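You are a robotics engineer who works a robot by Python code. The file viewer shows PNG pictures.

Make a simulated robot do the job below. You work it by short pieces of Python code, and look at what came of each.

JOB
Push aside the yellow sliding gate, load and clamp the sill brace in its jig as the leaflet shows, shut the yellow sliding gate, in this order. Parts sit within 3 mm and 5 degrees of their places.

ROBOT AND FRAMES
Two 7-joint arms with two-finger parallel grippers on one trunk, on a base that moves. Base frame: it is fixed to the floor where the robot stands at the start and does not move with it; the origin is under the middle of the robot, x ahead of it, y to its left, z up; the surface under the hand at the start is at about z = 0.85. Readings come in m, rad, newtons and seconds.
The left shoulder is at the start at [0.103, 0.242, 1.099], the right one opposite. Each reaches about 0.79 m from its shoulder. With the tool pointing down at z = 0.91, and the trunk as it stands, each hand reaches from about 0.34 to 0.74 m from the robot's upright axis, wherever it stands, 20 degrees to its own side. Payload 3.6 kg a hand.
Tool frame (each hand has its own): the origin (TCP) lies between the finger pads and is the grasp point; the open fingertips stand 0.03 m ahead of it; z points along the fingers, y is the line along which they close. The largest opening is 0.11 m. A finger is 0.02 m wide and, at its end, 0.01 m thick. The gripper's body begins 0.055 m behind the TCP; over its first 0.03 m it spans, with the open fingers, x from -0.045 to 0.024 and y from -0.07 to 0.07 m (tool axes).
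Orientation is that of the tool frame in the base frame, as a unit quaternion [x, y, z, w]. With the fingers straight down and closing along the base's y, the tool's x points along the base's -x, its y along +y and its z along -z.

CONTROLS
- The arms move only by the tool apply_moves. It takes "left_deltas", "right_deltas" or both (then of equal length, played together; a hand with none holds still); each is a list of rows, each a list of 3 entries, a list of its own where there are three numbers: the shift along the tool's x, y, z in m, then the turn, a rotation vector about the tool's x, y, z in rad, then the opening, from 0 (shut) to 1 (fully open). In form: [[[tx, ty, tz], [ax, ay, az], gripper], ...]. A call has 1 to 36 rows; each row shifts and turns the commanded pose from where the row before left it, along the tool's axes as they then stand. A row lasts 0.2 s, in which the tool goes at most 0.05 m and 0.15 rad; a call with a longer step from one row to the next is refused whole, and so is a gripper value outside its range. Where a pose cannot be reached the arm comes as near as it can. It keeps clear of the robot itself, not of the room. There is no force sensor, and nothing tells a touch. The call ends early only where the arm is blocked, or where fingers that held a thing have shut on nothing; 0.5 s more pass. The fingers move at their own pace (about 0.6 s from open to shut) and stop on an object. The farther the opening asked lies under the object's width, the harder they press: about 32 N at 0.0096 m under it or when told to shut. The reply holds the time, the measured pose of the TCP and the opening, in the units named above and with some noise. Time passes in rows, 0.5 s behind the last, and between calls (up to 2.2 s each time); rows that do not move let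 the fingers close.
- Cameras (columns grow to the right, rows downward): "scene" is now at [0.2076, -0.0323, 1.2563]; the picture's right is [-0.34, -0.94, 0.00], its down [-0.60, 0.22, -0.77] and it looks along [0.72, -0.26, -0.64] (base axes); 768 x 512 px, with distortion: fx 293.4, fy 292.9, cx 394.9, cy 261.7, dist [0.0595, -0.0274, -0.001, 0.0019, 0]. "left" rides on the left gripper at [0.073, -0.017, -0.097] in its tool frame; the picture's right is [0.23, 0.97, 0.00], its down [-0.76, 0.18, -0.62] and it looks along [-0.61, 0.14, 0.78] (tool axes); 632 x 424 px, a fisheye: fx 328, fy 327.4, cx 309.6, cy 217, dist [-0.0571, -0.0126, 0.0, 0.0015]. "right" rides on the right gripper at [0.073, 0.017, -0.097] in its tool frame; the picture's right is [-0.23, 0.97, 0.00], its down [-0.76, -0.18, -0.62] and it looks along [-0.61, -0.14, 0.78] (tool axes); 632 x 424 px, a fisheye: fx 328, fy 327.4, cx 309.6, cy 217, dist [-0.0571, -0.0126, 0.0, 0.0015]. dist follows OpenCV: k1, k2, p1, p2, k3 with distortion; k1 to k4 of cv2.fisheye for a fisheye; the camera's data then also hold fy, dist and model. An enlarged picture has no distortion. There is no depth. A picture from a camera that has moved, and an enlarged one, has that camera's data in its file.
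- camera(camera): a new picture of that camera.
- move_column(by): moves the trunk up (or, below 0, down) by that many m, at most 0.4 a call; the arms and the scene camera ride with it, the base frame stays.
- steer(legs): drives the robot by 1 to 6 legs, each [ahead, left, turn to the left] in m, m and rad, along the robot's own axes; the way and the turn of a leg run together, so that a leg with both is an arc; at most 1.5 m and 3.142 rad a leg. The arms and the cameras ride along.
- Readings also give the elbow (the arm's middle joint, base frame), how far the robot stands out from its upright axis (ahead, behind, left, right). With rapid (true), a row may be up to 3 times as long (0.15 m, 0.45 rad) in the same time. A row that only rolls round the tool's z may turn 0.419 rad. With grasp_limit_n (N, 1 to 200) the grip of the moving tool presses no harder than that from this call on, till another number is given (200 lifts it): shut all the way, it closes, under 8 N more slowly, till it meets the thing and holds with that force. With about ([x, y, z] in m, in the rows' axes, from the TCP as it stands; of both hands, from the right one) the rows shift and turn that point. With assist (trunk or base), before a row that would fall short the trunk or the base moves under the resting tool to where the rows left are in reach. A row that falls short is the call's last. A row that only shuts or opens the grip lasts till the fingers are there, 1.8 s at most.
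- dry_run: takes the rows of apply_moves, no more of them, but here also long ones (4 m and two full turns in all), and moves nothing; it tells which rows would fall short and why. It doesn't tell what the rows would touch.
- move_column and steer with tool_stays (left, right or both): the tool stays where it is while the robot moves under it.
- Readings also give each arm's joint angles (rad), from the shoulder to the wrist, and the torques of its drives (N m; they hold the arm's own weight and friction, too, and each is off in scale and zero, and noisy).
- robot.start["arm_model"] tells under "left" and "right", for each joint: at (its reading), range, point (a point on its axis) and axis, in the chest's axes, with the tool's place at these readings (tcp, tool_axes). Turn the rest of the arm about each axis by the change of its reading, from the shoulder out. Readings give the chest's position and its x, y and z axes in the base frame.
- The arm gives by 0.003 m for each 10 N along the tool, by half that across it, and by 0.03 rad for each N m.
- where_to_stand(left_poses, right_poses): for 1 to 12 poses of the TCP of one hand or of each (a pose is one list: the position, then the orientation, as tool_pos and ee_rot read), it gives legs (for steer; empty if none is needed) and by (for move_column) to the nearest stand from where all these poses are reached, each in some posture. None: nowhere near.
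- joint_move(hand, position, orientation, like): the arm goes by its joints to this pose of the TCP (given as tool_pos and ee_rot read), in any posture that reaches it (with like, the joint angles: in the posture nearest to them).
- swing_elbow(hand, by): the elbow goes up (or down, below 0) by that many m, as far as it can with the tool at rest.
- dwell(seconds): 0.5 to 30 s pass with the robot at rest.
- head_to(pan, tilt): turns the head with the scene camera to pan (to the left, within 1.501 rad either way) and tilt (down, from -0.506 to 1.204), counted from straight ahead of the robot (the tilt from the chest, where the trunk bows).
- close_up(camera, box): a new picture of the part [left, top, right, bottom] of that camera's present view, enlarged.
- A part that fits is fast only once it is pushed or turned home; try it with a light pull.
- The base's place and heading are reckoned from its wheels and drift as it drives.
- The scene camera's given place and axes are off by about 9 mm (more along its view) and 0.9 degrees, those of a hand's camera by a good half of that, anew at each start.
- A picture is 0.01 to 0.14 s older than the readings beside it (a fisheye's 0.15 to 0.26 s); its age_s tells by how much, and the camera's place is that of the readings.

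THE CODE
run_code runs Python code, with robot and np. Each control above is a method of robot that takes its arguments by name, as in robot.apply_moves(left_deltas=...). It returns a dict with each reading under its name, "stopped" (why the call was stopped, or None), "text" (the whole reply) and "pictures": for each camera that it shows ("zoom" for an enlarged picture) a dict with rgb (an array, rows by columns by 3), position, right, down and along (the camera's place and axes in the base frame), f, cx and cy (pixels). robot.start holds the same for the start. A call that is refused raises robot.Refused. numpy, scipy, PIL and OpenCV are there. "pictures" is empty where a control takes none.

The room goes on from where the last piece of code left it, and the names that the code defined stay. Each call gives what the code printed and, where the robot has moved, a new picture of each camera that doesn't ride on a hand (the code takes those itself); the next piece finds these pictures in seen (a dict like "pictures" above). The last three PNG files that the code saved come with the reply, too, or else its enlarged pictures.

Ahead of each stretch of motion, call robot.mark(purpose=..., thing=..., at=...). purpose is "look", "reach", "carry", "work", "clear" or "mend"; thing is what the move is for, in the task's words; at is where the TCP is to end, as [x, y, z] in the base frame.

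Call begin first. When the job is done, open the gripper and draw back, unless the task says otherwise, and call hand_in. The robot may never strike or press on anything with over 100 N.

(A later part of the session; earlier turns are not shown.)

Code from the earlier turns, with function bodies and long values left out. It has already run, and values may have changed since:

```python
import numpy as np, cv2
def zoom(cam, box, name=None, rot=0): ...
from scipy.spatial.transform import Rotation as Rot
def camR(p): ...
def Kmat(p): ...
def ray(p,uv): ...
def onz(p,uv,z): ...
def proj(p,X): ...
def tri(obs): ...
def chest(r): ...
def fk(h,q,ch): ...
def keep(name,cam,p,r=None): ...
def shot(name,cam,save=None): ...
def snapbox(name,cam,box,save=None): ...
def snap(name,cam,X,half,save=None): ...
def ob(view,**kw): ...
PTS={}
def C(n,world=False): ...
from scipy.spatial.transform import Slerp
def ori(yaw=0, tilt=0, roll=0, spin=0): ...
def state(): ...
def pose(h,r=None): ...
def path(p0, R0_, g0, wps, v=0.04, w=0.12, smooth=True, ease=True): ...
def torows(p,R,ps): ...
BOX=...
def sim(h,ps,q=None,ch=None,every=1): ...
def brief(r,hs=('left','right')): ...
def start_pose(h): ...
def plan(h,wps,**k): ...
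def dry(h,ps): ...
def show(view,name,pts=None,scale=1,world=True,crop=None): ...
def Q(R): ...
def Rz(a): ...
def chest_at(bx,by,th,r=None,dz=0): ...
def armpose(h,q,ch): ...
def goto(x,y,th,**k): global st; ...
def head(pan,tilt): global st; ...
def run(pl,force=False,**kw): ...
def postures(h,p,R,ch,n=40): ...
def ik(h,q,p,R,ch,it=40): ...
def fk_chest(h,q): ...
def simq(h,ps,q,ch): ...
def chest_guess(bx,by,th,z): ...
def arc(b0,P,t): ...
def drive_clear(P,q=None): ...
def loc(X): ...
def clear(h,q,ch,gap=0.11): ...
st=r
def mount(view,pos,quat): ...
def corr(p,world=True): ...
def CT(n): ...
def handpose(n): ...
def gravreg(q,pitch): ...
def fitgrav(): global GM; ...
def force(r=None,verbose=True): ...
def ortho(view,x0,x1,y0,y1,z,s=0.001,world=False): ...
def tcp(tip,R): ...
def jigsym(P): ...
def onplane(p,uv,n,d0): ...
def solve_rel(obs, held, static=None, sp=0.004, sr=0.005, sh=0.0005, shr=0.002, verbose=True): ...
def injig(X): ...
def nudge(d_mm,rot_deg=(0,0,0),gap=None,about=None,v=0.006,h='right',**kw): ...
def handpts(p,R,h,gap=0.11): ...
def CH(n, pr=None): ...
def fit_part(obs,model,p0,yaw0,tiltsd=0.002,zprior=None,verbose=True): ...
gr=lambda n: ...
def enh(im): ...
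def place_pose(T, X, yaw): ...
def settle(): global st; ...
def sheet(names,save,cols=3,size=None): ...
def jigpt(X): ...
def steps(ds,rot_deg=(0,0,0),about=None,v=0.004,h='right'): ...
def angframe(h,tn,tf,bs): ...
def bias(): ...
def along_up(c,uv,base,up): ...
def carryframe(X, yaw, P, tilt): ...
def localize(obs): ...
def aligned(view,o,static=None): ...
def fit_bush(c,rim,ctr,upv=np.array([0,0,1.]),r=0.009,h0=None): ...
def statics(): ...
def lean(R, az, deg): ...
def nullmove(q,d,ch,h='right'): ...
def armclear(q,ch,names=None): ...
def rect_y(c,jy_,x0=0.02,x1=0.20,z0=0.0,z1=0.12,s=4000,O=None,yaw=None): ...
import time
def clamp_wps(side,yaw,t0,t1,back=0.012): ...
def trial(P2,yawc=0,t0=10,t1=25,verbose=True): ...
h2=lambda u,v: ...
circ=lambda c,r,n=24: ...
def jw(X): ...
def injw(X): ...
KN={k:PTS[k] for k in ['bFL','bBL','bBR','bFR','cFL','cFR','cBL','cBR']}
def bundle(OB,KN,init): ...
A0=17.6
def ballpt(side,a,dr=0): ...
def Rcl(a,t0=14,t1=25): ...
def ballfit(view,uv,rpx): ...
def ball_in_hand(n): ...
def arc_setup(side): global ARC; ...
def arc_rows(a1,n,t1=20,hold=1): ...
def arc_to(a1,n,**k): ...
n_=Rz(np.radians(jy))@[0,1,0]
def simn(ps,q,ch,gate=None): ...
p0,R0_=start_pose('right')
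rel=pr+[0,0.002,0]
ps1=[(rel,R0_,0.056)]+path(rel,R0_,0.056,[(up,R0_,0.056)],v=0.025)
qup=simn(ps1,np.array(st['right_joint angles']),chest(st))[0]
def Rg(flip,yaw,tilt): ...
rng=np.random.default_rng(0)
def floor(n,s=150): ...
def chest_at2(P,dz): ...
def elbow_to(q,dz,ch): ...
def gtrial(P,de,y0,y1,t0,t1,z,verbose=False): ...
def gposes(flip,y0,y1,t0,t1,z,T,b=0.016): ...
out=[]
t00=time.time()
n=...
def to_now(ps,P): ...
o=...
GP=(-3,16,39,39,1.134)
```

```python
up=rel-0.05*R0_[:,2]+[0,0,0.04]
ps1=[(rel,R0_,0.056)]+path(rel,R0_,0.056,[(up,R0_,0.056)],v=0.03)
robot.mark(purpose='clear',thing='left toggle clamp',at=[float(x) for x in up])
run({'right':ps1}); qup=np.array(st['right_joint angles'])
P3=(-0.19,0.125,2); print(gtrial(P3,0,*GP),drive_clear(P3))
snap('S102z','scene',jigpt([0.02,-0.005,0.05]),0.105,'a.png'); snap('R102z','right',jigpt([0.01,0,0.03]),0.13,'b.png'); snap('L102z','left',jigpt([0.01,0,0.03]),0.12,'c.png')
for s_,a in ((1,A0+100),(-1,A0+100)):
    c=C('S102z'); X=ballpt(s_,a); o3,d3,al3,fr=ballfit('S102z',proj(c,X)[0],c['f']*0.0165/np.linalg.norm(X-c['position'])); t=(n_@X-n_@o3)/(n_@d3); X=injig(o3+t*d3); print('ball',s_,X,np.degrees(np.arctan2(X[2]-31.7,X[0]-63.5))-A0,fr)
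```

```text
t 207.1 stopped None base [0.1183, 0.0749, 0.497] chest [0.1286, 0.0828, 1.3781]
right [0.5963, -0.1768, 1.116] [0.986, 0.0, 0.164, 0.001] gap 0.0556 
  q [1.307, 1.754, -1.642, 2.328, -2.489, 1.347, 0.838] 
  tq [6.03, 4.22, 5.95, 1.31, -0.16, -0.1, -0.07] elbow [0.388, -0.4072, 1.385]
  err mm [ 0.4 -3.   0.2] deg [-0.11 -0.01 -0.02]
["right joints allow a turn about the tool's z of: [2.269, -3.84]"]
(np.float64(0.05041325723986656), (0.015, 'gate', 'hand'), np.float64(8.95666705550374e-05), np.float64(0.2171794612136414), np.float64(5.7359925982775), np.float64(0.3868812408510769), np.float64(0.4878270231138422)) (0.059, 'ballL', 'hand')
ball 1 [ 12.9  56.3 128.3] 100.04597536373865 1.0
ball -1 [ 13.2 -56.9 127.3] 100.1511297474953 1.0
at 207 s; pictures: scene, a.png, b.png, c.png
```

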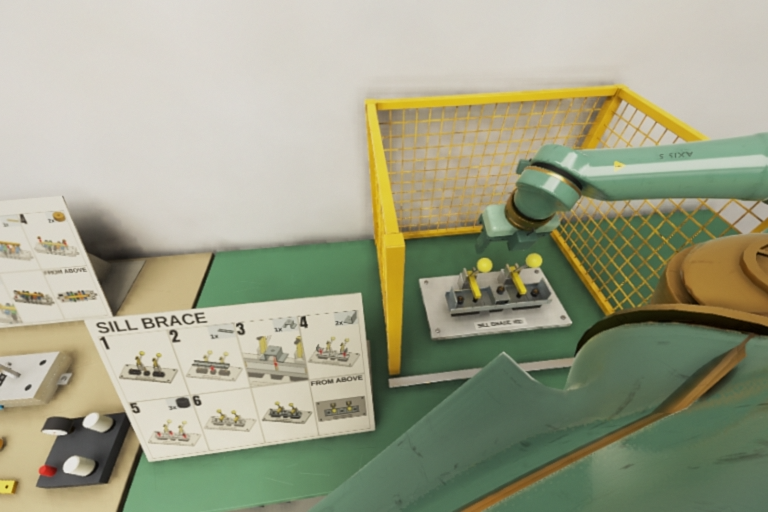

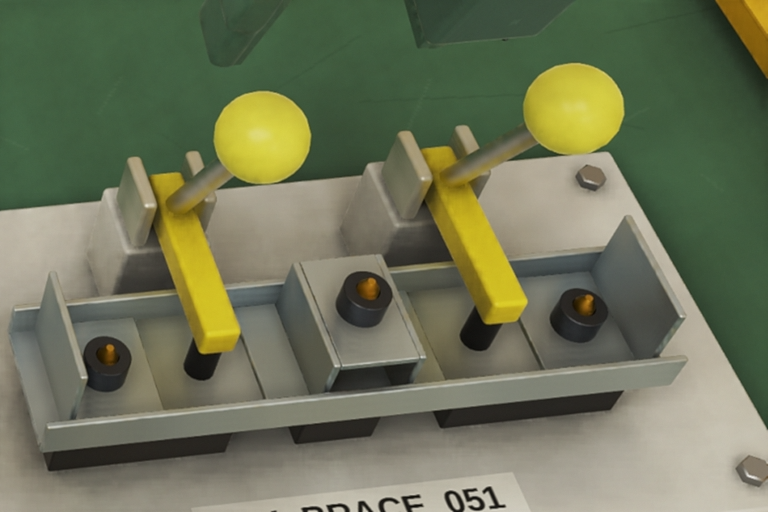

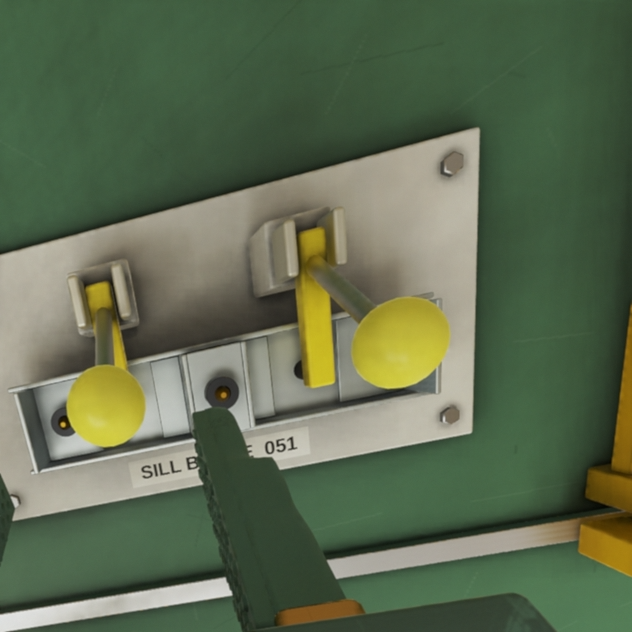

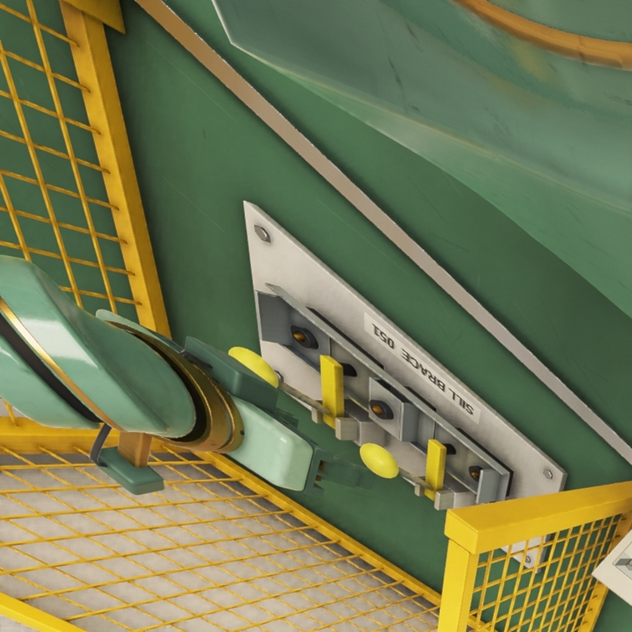

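```python
robot.mark(purpose='reach',thing="yellow sliding gate's handle",at=[float(x) for x in gposes(1,*GP,[0])[0][0]])
goto(*P3); qup=np.array(st['right_joint angles'])
HP=[np.array([0.397,-0.481,z]) for z in (0.99,1.15)]+[np.array([0.437,-0.465,1.272]),np.array([0.467,-0.465,1.272])]
shot('S103','scene'); show('S103','a.png',HP+[PTS[k] for k in ['bFL','bBL','bBR','bFR']],scale=2)
snap('S103jig','scene',jigpt([0.02,0,0.0]),0.15); show('S103jig','b.png',[PTS[k] for k in ['bFL','bBL','bBR','bFR']],scale=2)
```

```text
t 209.8 stopped None base [-0.1879, 0.1233, 0.049] chest [-0.1796, 0.1236, 1.3795]
left [0.0493, 0.281, 1.6119] [-0.028, 0.998, -0.007, 0.064] gap 0.1099 
  q [2.896, 0.525, -1.794, 1.545, -1.566, 2.545, -3.03] 
  tq [6.54, -1.14, 3.25, -4.15, 0.06, -0.11, 0.0] elbow [-0.0919, 0.5012, 1.6524]
right [0.1296, -0.3132, 1.1161] [0.962, -0.221, 0.159, 0.036] gap 0.0556 
  q [1.307, 1.754, -1.642, 2.327, -2.489, 1.349, 0.838] 
  tq [5.29, 4.77, 5.6, 1.16, -0.37, -0.23, -0.05] elbow [-0.1591, -0.4315, 1.3881]
[]
at 210 s; pictures: scene, a.png, b.png
```

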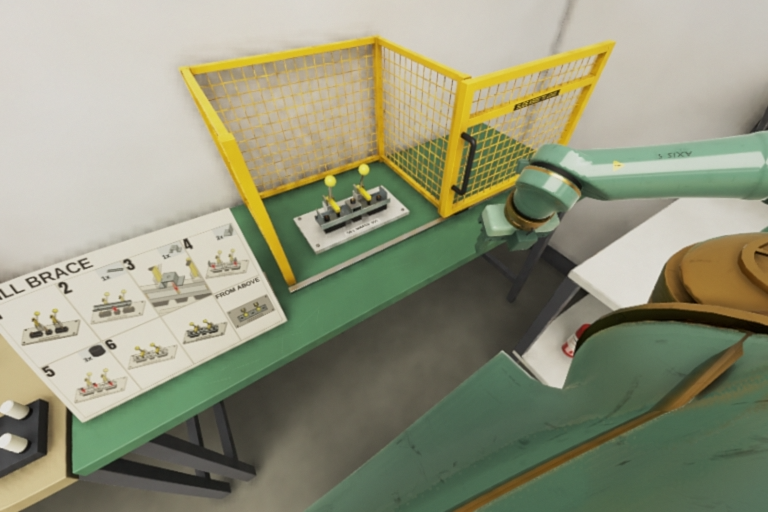

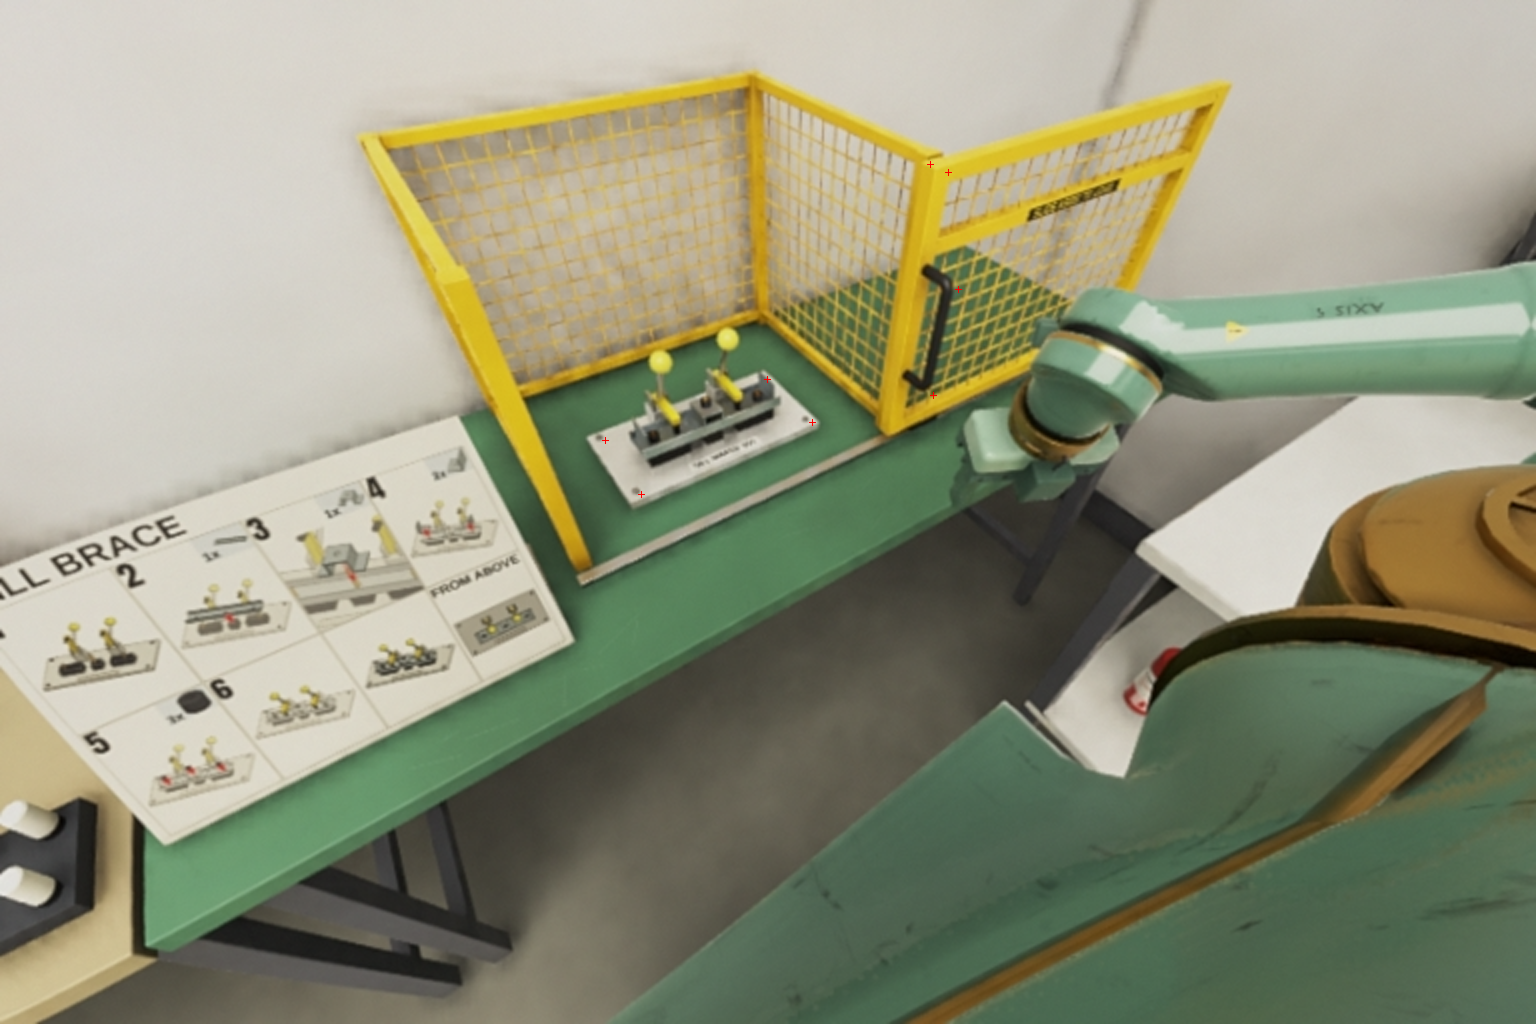

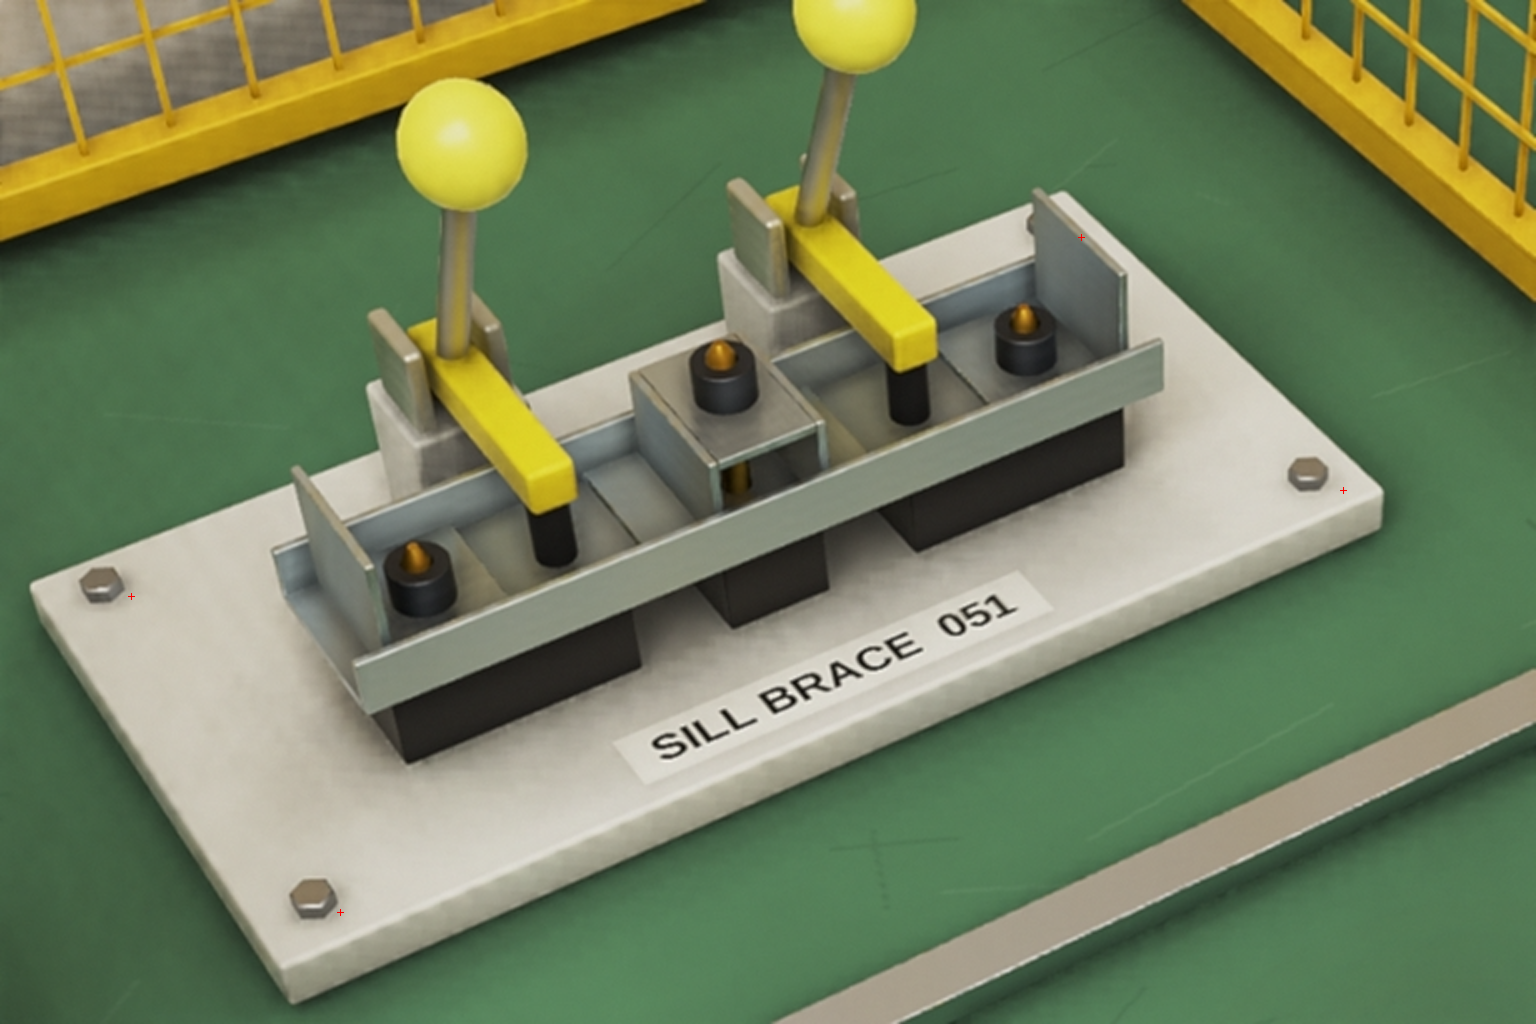

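```python
PTS['ballL']=jw([0.013,0.0563,0.128]); PTS['ballR']=jw([0.013,-0.0569,0.1274]); PTS['pRc']=KN['pinRc']; PTS['pLc']=KN['pinLc']
localize({'S103jig':{'bFL':h2(312,892),'bBL':h2(100,579),'bFR':h2(1308,468),'ballL':h2(462,144),'pRc':h2(1024,306),'pLc':h2(413,544)}})
snap('S103h','scene',loc([0.42,-0.48,1.07]),0.25); show('S103h','a.png',HP,scale=2)
snap('S103r','scene',loc([0.45,0.04,0.86]),0.08); show('S103r','b.png',[PTS['gbl']],scale=1)
shot('R103','right'); show('R103','c.png',HP,scale=2)
```

```text
drift [-0.0008  0.0092 -0.0023] res mm [0.3 0.4 0.1 0.3 0.2 0.2]
at 210 s; pictures: a.png, b.png, c.png
```

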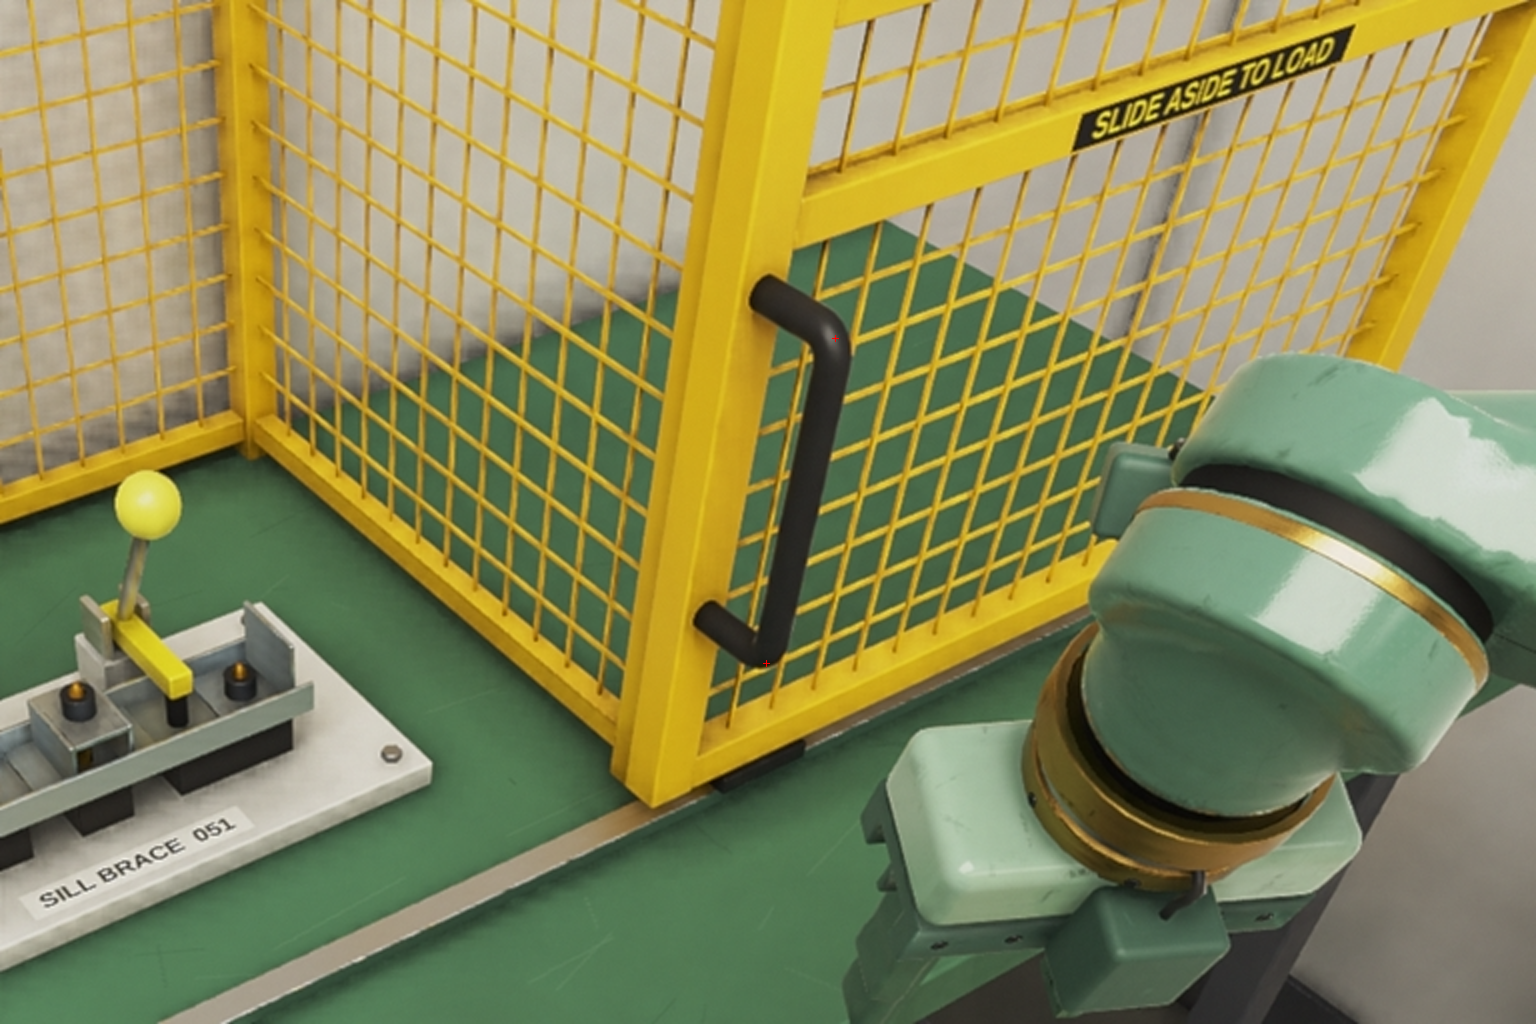

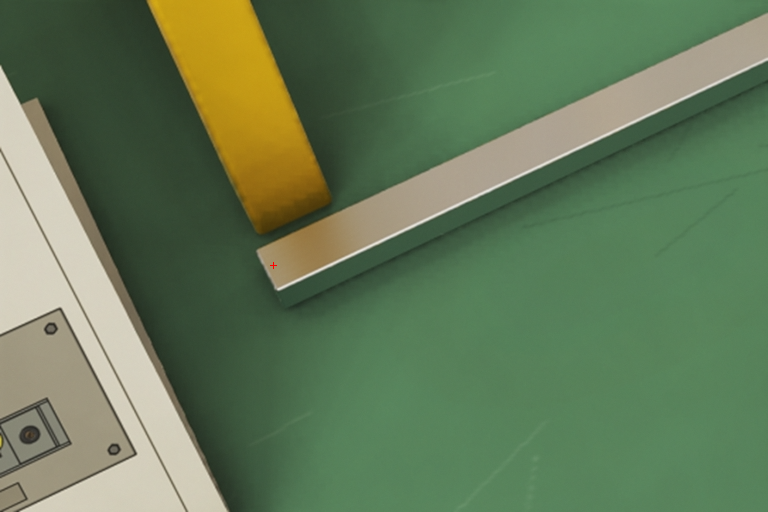

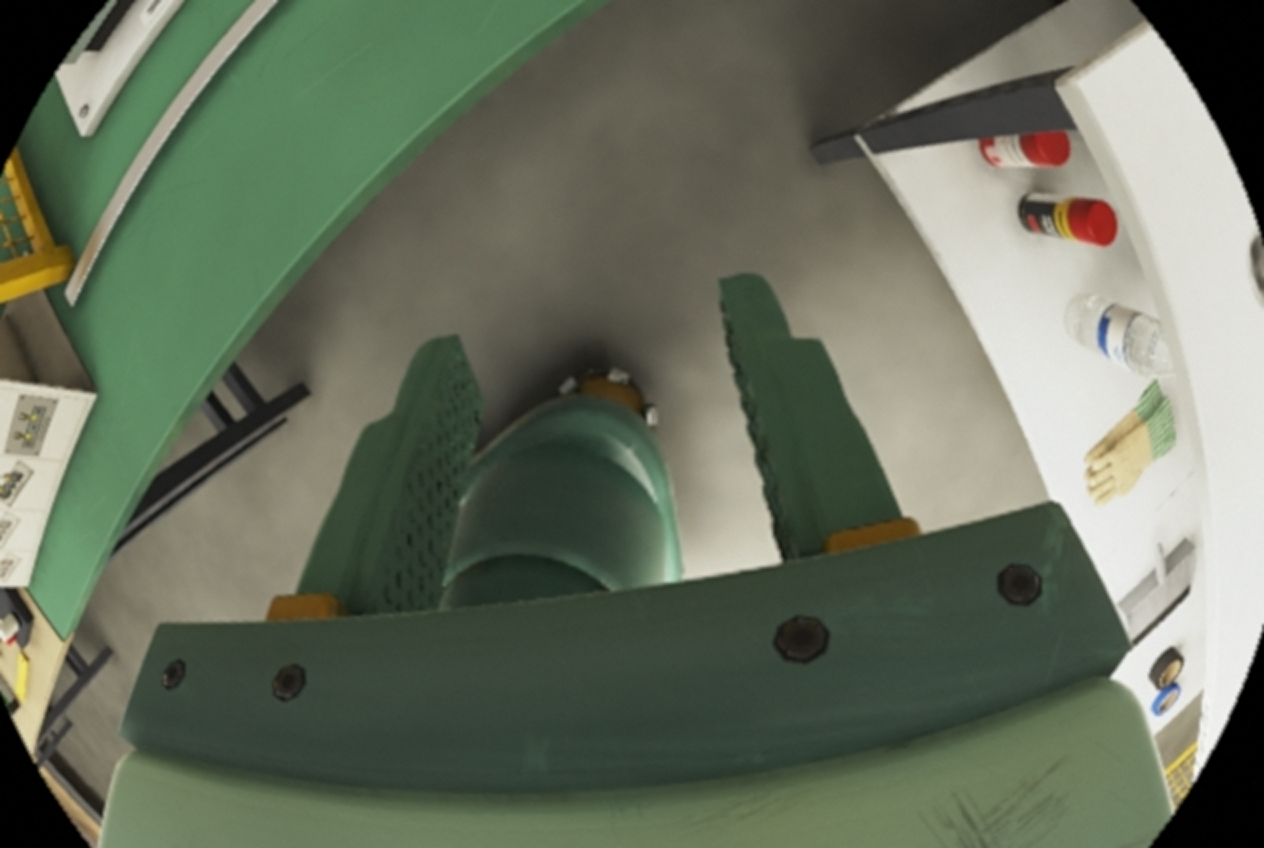

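```python
cr,chh=C('S103r'),C('S103h')
ra=[onz(cr,(277,290),0.858),onz(cr,(767,57),0.858),onz(chh,h2(228,1021),0.858),onz(chh,h2(707,797),0.858)]; print(np.round(ra,4))
print('gate corner',onz(chh,h2(655,808),0.865), 'gbl',loc('gbl'))
ex=np.array([1.,0,0]); Ht=onplane(chh,h2(832,334),ex,0.399); print('handle top',Ht,'bottom',onplane(chh,h2(766,650),ex,0.399),'root',onplane(chh,h2(768,296),ex,0.441))
G=gposes(1,*GP,np.linspace(0,1,21)); H0,Ra,_=G[0]; pre=H0+[-0.055,0.002,0.03]
a,A=start_pose('right')
ps=plan('right',[(pre+[-0.05,0.012,0.0],Slerp([0,1],Rot.from_matrix([A,Ra]))(0.85).as_matrix(),0.056),(pre,Ra,0.056)],v=0.035)
q=sim('right',ps); dry('right',ps+G)
```

```text
[[ 0.4436  0.0582  0.858 ]
 [ 0.446  -0.1029  0.858 ]
 [ 0.4464 -0.2155  0.858 ]
 [ 0.4483 -0.5203  0.858 ]]
gate corner [ 0.4507 -0.4847  0.865 ] gbl [0.4454 0.0564 0.8672]
handle top [ 0.399  -0.4869  1.1525] bottom [ 0.399  -0.4872  0.9981] root [ 0.441  -0.4903  1.15  ]
0 [ 0.14  -0.324  1.12 ] [ 1.32  1.75 -1.63  2.28 -2.45  1.32  0.78] 0.0 el [-0.16 -0.43  1.39] (0.16, 'rack', 'upper')
1 [ 0.161 -0.346  1.128] [ 1.33  1.75 -1.61  2.2  -2.39  1.25  0.67] 0.0 el [-0.16 -0.43  1.39] (0.16, 'rack', 'upper')
2 [ 0.182 -0.368  1.137] [ 1.35  1.75 -1.6   2.1  -2.33  1.18  0.56] 0.0 el [-0.16 -0.43  1.38] (0.16, 'rack', 'upper')
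3 [ 0.203 -0.39   1.145] [ 1.36  1.73 -1.58  2.   -2.25  1.12  0.45] 0.0 el [-0.15 -0.43  1.38] (0.159, 'rack', 'upper')
4 [ 0.224 -0.412  1.153] [ 1.38  1.71 -1.57  1.89 -2.17  1.06  0.32] 0.0 el [-0.15 -0.43  1.38] (0.149, 'handle', 'hand')
5 [ 0.245 -0.434  1.161] [ 1.39  1.67 -1.56  1.77 -2.08  1.    0.19] 0.0 el [-0.14 -0.43  1.38] (0.124, 'handle', 'hand')
6 [ 0.266 -0.455  1.169] [ 1.41  1.63 -1.55  1.64 -1.97  0.95  0.03] 0.0 el [-0.12 -0.43  1.38] (0.1, 'handle', 'hand')
7 [ 0.291 -0.472  1.174] [ 1.41  1.57 -1.55  1.51 -1.87  0.91 -0.11] 0.0 el [-0.1  -0.43  1.37] (0.074, 'handle', 'hand')
8 [ 0.319 -0.483  1.176] [ 1.42  1.48 -1.55  1.36 -1.77  0.87 -0.25] 0.0 el [-0.08 -0.42  1.37] (0.047, 'handle', 'hand')
9 [ 0.334 -0.487  1.176] [ 1.42  1.44 -1.54  1.28 -1.72  0.86 -0.32] 0.0 el [-0.07 -0.42  1.37] (0.034, 'handle', 'hand')
every row is in reach
at 210 s; pictures: scene
```

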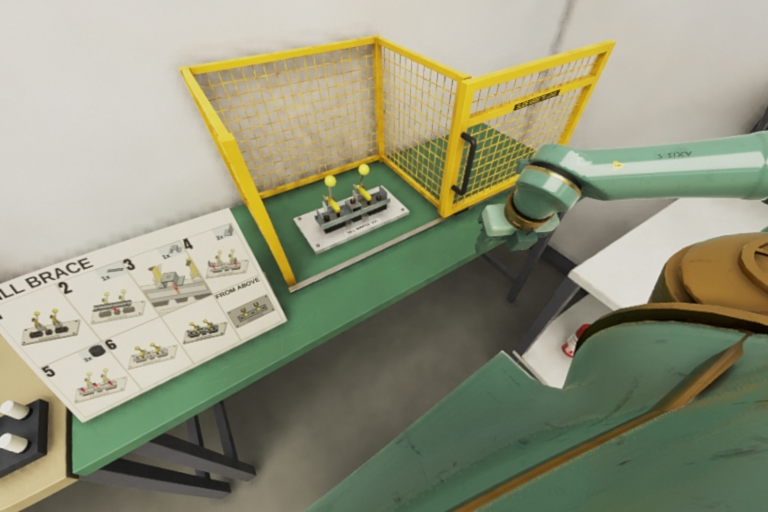

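```python
robot.mark(purpose='reach',thing="yellow sliding gate's handle",at=[float(x) for x in H0])
run({'right':ps+[ps[-1]]}); force()
shot('R104','right'); show('R104','a.png',HP,scale=2); snap('S104h','scene',[0.40,-0.49,1.19],0.15,'b.png')
```

```text
t 212.4 stopped None base [-0.1877, 0.1232, 0.049] chest [-0.1792, 0.1235, 1.3798]
right [0.3337, -0.4859, 1.1786] [0.943, -0.024, 0.333, 0.011] gap 0.0556 
  q [1.354, 1.443, -1.459, 1.292, -1.749, 0.883, -0.312] 
  tq [12.36, 5.67, 6.79, 0.0, -0.07, -0.62, -0.07] elbow [-0.0666, -0.4191, 1.3657]
  err mm [-0.2  0.9  2.2] deg [-0.27  0.11 -0.01]
["right joints allow a turn about the tool's z of: [3.316, -2.618]"]
  dtq [-0.13  0.24 -0.61 -0.05 -0.08 -0.2  -0.01] F on hand [-2.2  0.9  1.8] rest [ 0.24  0.71 -0.28  0.19  0.03 -0.05 -0.01]
at 212 s; pictures: scene, a.png, b.png
```

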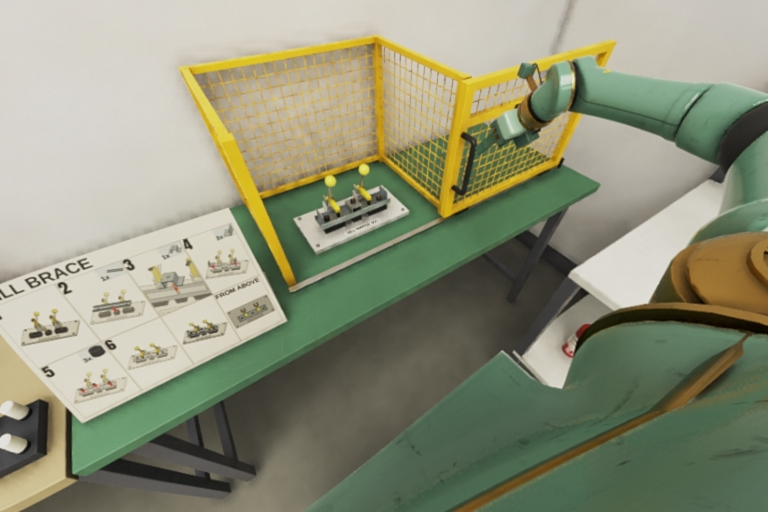

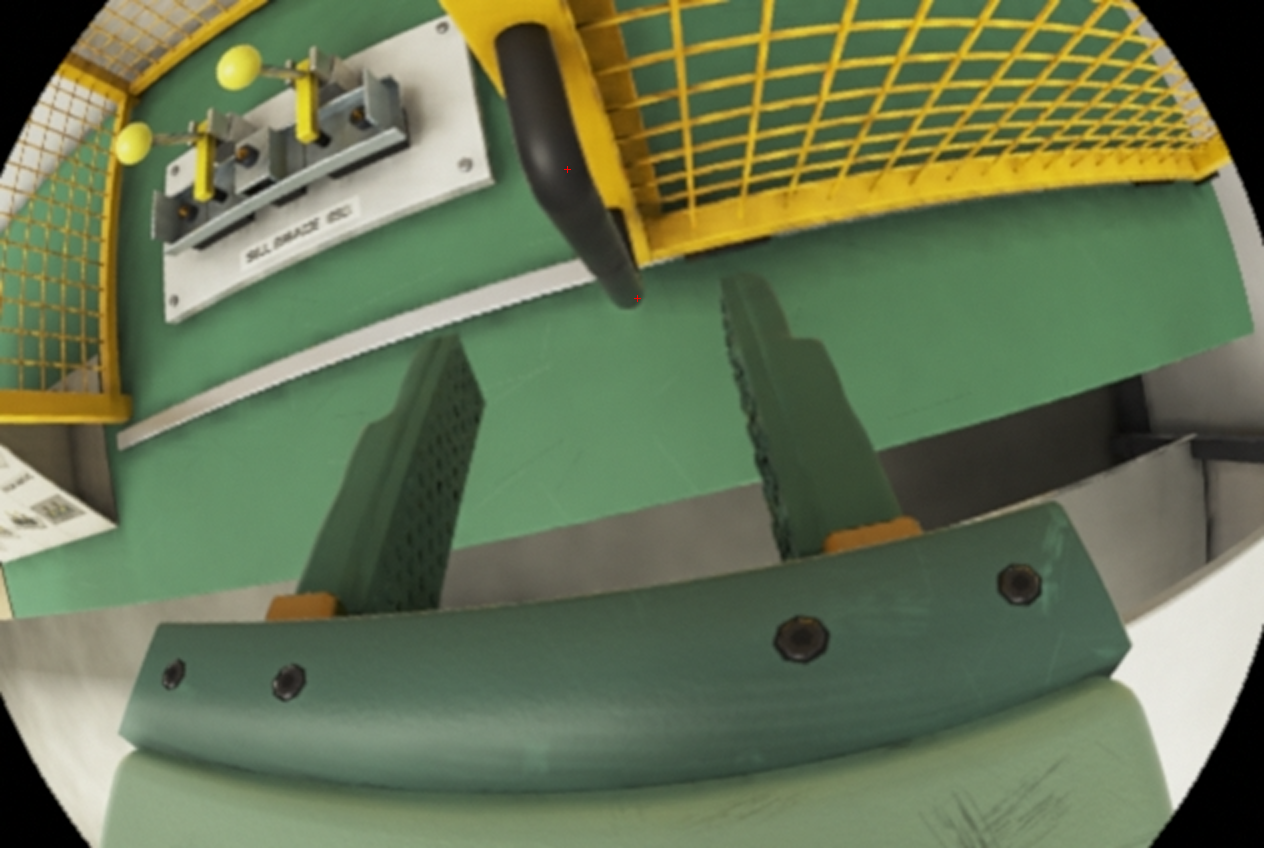

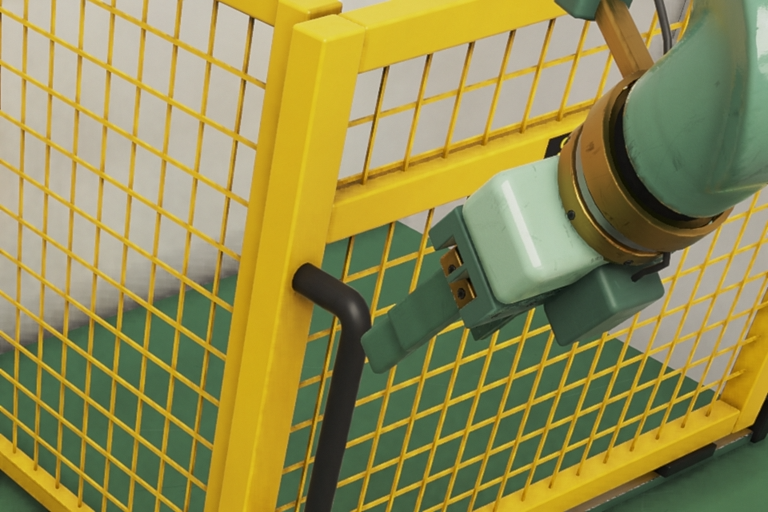

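```python
c=CH('R104'); print(tri([(c,h2(555,172)),(C('S104h'),(353,309))]), tri([(c,h2(627,292)),(chh,h2(766,650))]), tri([(c,h2(523,40)),(C('S104h'),(306,279))]))
p4,R4,_=solve_rel({'R104':{'bBR':h2(443,28),'bFR':h2(465,164),'bFL':h2(173,300),'bBL':h2(174,170),'ballL':h2(134,143),'ballR':h2(239,68)}},{},statics())
c=CH('R104',(p4,R4)); Ht=tri([(c,h2(555,172)),(C('S104h'),(353,309))]); print(Ht, tri([(c,h2(627,292)),(chh,h2(766,650))]), tri([(c,h2(523,40)),(C('S104h'),(306,279))]))
print('rel to TCP',Ht[0]-p4, 'gate top',onplane(C('S104h'),(324,41),ex,0.447))
```

```text
(array([ 0.3978, -0.4857,  1.1522]), [0.0015812050801614654, 0.0015812050801612913]) (array([ 0.3988, -0.4863,  0.9988]), [0.0004411419431398851, 0.0004411419431398708]) (array([ 0.438 , -0.4865,  1.1529]), [0.0005980922346484567, 0.0005980922346483404])
R104.bBR:1.0 R104.bFR:0.2 R104.bFL:0.7 R104.bBL:0.9 R104.ballL:0.1 R104.ballR:1.3 
hand true-reading mm [ 3.7 -8.5  0.9] deg [-0.02 -0.07 -0.05] in hand [0. 0. 0.] [0. 0. 0.] sd [2.06 2.   2.16]
(array([ 0.4045, -0.4934,  1.1471]), [0.0016839983986364068, 0.0016839983986363274]) (array([ 0.4051, -0.4941,  0.9916]), [5.7840093789578265e-05, 5.784009378975713e-05]) (array([ 0.446 , -0.4944,  1.1479]), [0.0010055383843120453, 0.0010055383843120193])
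rel to TCP [ 0.0671  0.0009 -0.0324] gate top [ 0.447  -0.4796  1.2678]
at 212 s; pictures: none, as the robot has not moved
```

```python
Hg=np.array([0.3995,-0.4852,1.133]); b_=bias()[0]*0.7
g=Hg-0.016*Ra[:,2]-b_
ps=plan('right',[(g,Ra,0.045)],v=0.02)
run({'right':ps+[(g,Ra,0.0),(g,Ra,0.0)]},grasp_limit_n=18); force()
shot('R105','right','a.png'); snap('S105h','scene',[0.41,-0.49,1.21],0.15,'b.png')
```

```text
t 215.4 stopped None base [-0.1877, 0.1232, 0.049] chest [-0.1784, 0.1224, 1.3799]
right [0.3919, -0.4845, 1.1452] [0.942, -0.023, 0.334, 0.011] gap 0.0161 
  q [1.36, 1.211, -1.525, 0.967, -1.609, 0.819, -0.443] 
  tq [16.63, 2.06, 6.57, 0.94, 0.41, -0.26, -0.05] elbow [-0.0036, -0.3919, 1.3482]
  err mm [2.3 0.8 1.3] deg [-0.31 -0.04  0.09]
["right joints allow a turn about the tool's z of: [3.316, -2.443]"]
  dtq [ 0.33 -3.05  0.37  1.1   0.35  0.14  0.01] F on hand [-1.7 -2.6  0.7] rest [ 0.27 -0.8   0.16 -0.23 -0.04  0.04  0.01]
at 215 s; pictures: scene, a.png, b.png
```

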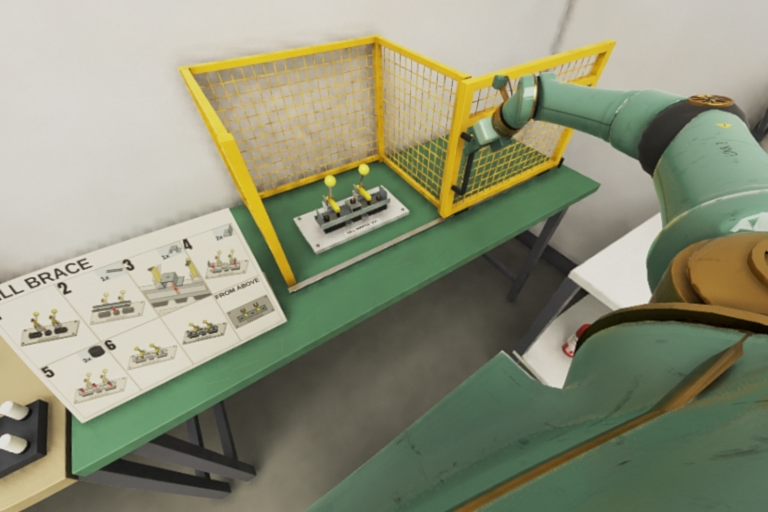

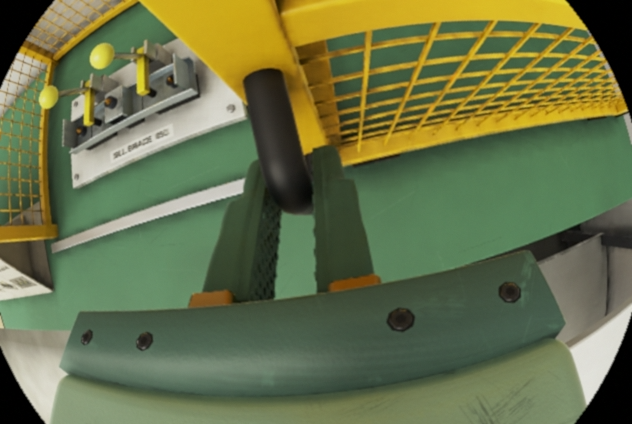

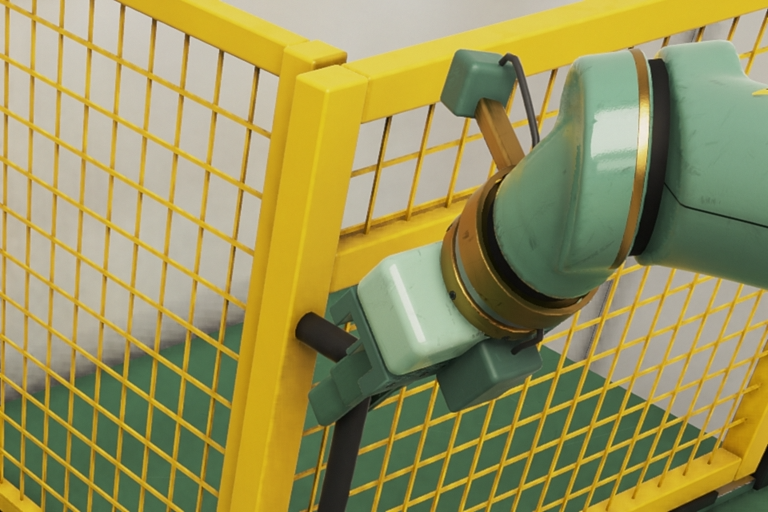

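```python
p0,R0_=start_pose('right'); Hc=p0+0.016*R0_[:,2]+[0.001,0,0.0005]
def gpose(s):
    t=s/0.531; R=Rg(1,-3+19*t,39); return (Hc+[-0.0044*t,s,0]-0.016*R[:,2],R,0.0)
wt=np.ones(21); wt[[0,-1]]=0.3; wt[[1,-2]]=0.7
ps=[gpose(s) for s in 0.51*np.cumsum(wt)/wt.sum()]
robot.mark(purpose='work',thing='shut the yellow sliding gate',at=[float(x) for x in gpose(0.535)[0]])
dry('right',ps+[gpose(0.55)])
run({'right':ps+[ps[-1]]}); force()
shot('R106','right','a.png'); snap('S106r','scene',loc([0.45,0.04,0.86]),0.08,'b.png')
```

```text
every row is in reach
t 220.0 stopped None base [-0.1877, 0.1232, 0.049] chest [-0.1798, 0.1225, 1.3783]
right [0.3858, 0.0213, 1.144] [0.934, 0.12, 0.334, -0.044] gap 0.017 
  q [1.44, 0.609, -1.634, 1.705, -2.674, 1.237, 0.764] 
  tq [21.46, -1.7, 6.95, 0.29, -0.69, -0.94, -0.33] elbow [0.127, -0.2594, 1.334]
  err mm [-0.9 -0.2 -0.4] deg [ 0.21 -0.33 -0.56]
["right joints allow a turn about the tool's z of: [2.443, -4.538]"]
  dtq [-0.49 -2.77 -0.71 -0.78 -0.31 -0.61 -0.27] F on hand [-6.8 -4.3  5.1] rest [ 0.57 -1.32 -0.26  0.07 -0.06  0.06 -0.27]
at 220 s; pictures: scene, a.png, b.png
```

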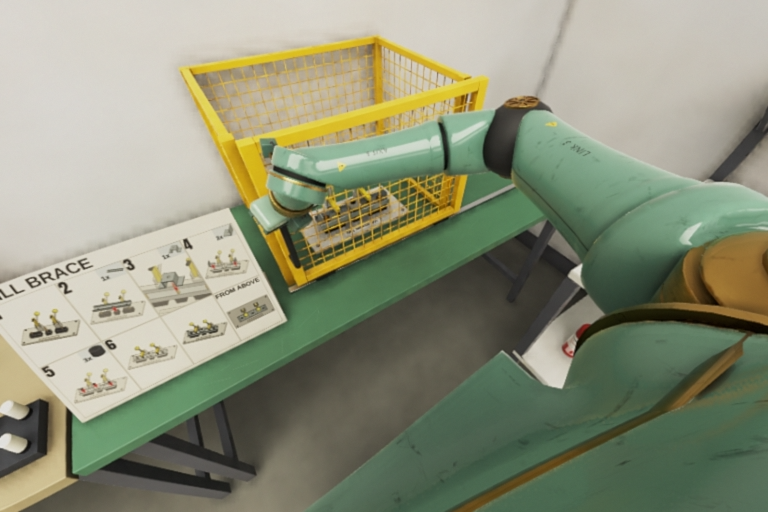

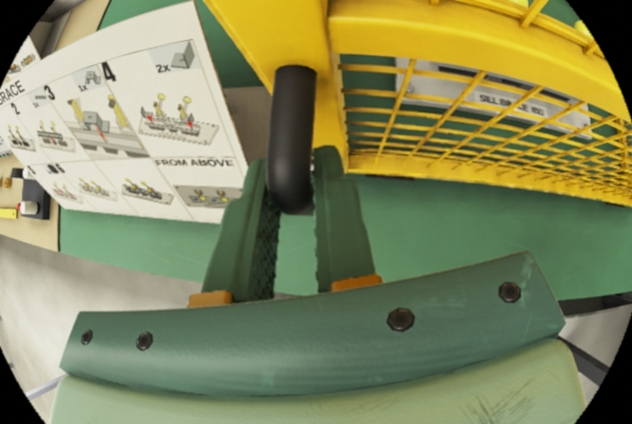

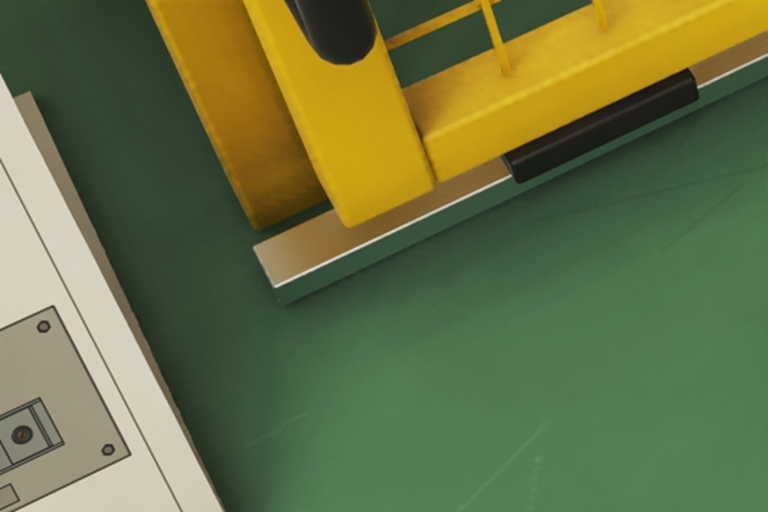

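```python
c=C('S106r'); re=onz(c,(274,287),0.858); gc=onplane(c,(347,226),ex,re[0]); print(re,gc)
left=re[1]-gc[1]; assert 0.015<left<0.04
Hc=Hc+[-0.0012,0,0.001]; Rk=gpose(0.51)[1]
def gp2(s): return (Hc+[-0.0044*s/0.531,s,0]-0.016*Rk[:,2],Rk,0.0)
s1=0.51+left+0.005; pb=pose('right')[0]
ps=[gp2(s) for s in np.linspace(0.51,s1,6)[1:]]
run({'right':ps+[ps[-1]]}); force(); print('moved',pose('right')[0]-pb)
snap('S107r','scene',loc([0.45,0.04,0.86]),0.08,'b.png'); snap('S107t','scene',loc([0.45,0.04,1.25]),0.08,'a.png')
```

```text
[0.4437 0.0583 0.858 ] [0.4437 0.0333 0.8693]
t 221.5 stopped None base [-0.1877, 0.123, 0.047] chest [-0.1788, 0.1208, 1.3811]
right [0.3852, 0.0439, 1.1442] [0.935, 0.118, 0.331, -0.042] gap 0.017 
  q [1.457, 0.534, -1.656, 1.669, -2.677, 1.264, 0.794] 
  tq [23.92, -8.15, 8.81, 2.45, -0.77, -2.35, -0.23] elbow [0.1393, -0.2407, 1.3373]
  err mm [-0.  -7.6 -1.2] deg [ 0.02  0.01 -0.85]
["right joints allow a turn about the tool's z of: [2.443, -4.538]"]
  dtq [ 1.51 -8.95  1.17  1.48 -0.38 -2.04 -0.17] F on hand [ -7.4 -12.5   3.1] rest [ 1.2  -3.02 -0.57  0.09 -0.13  0.14 -0.17]
moved [-0.0006  0.0226  0.0002]
at 221 s; pictures: scene, b.png, a.png
```

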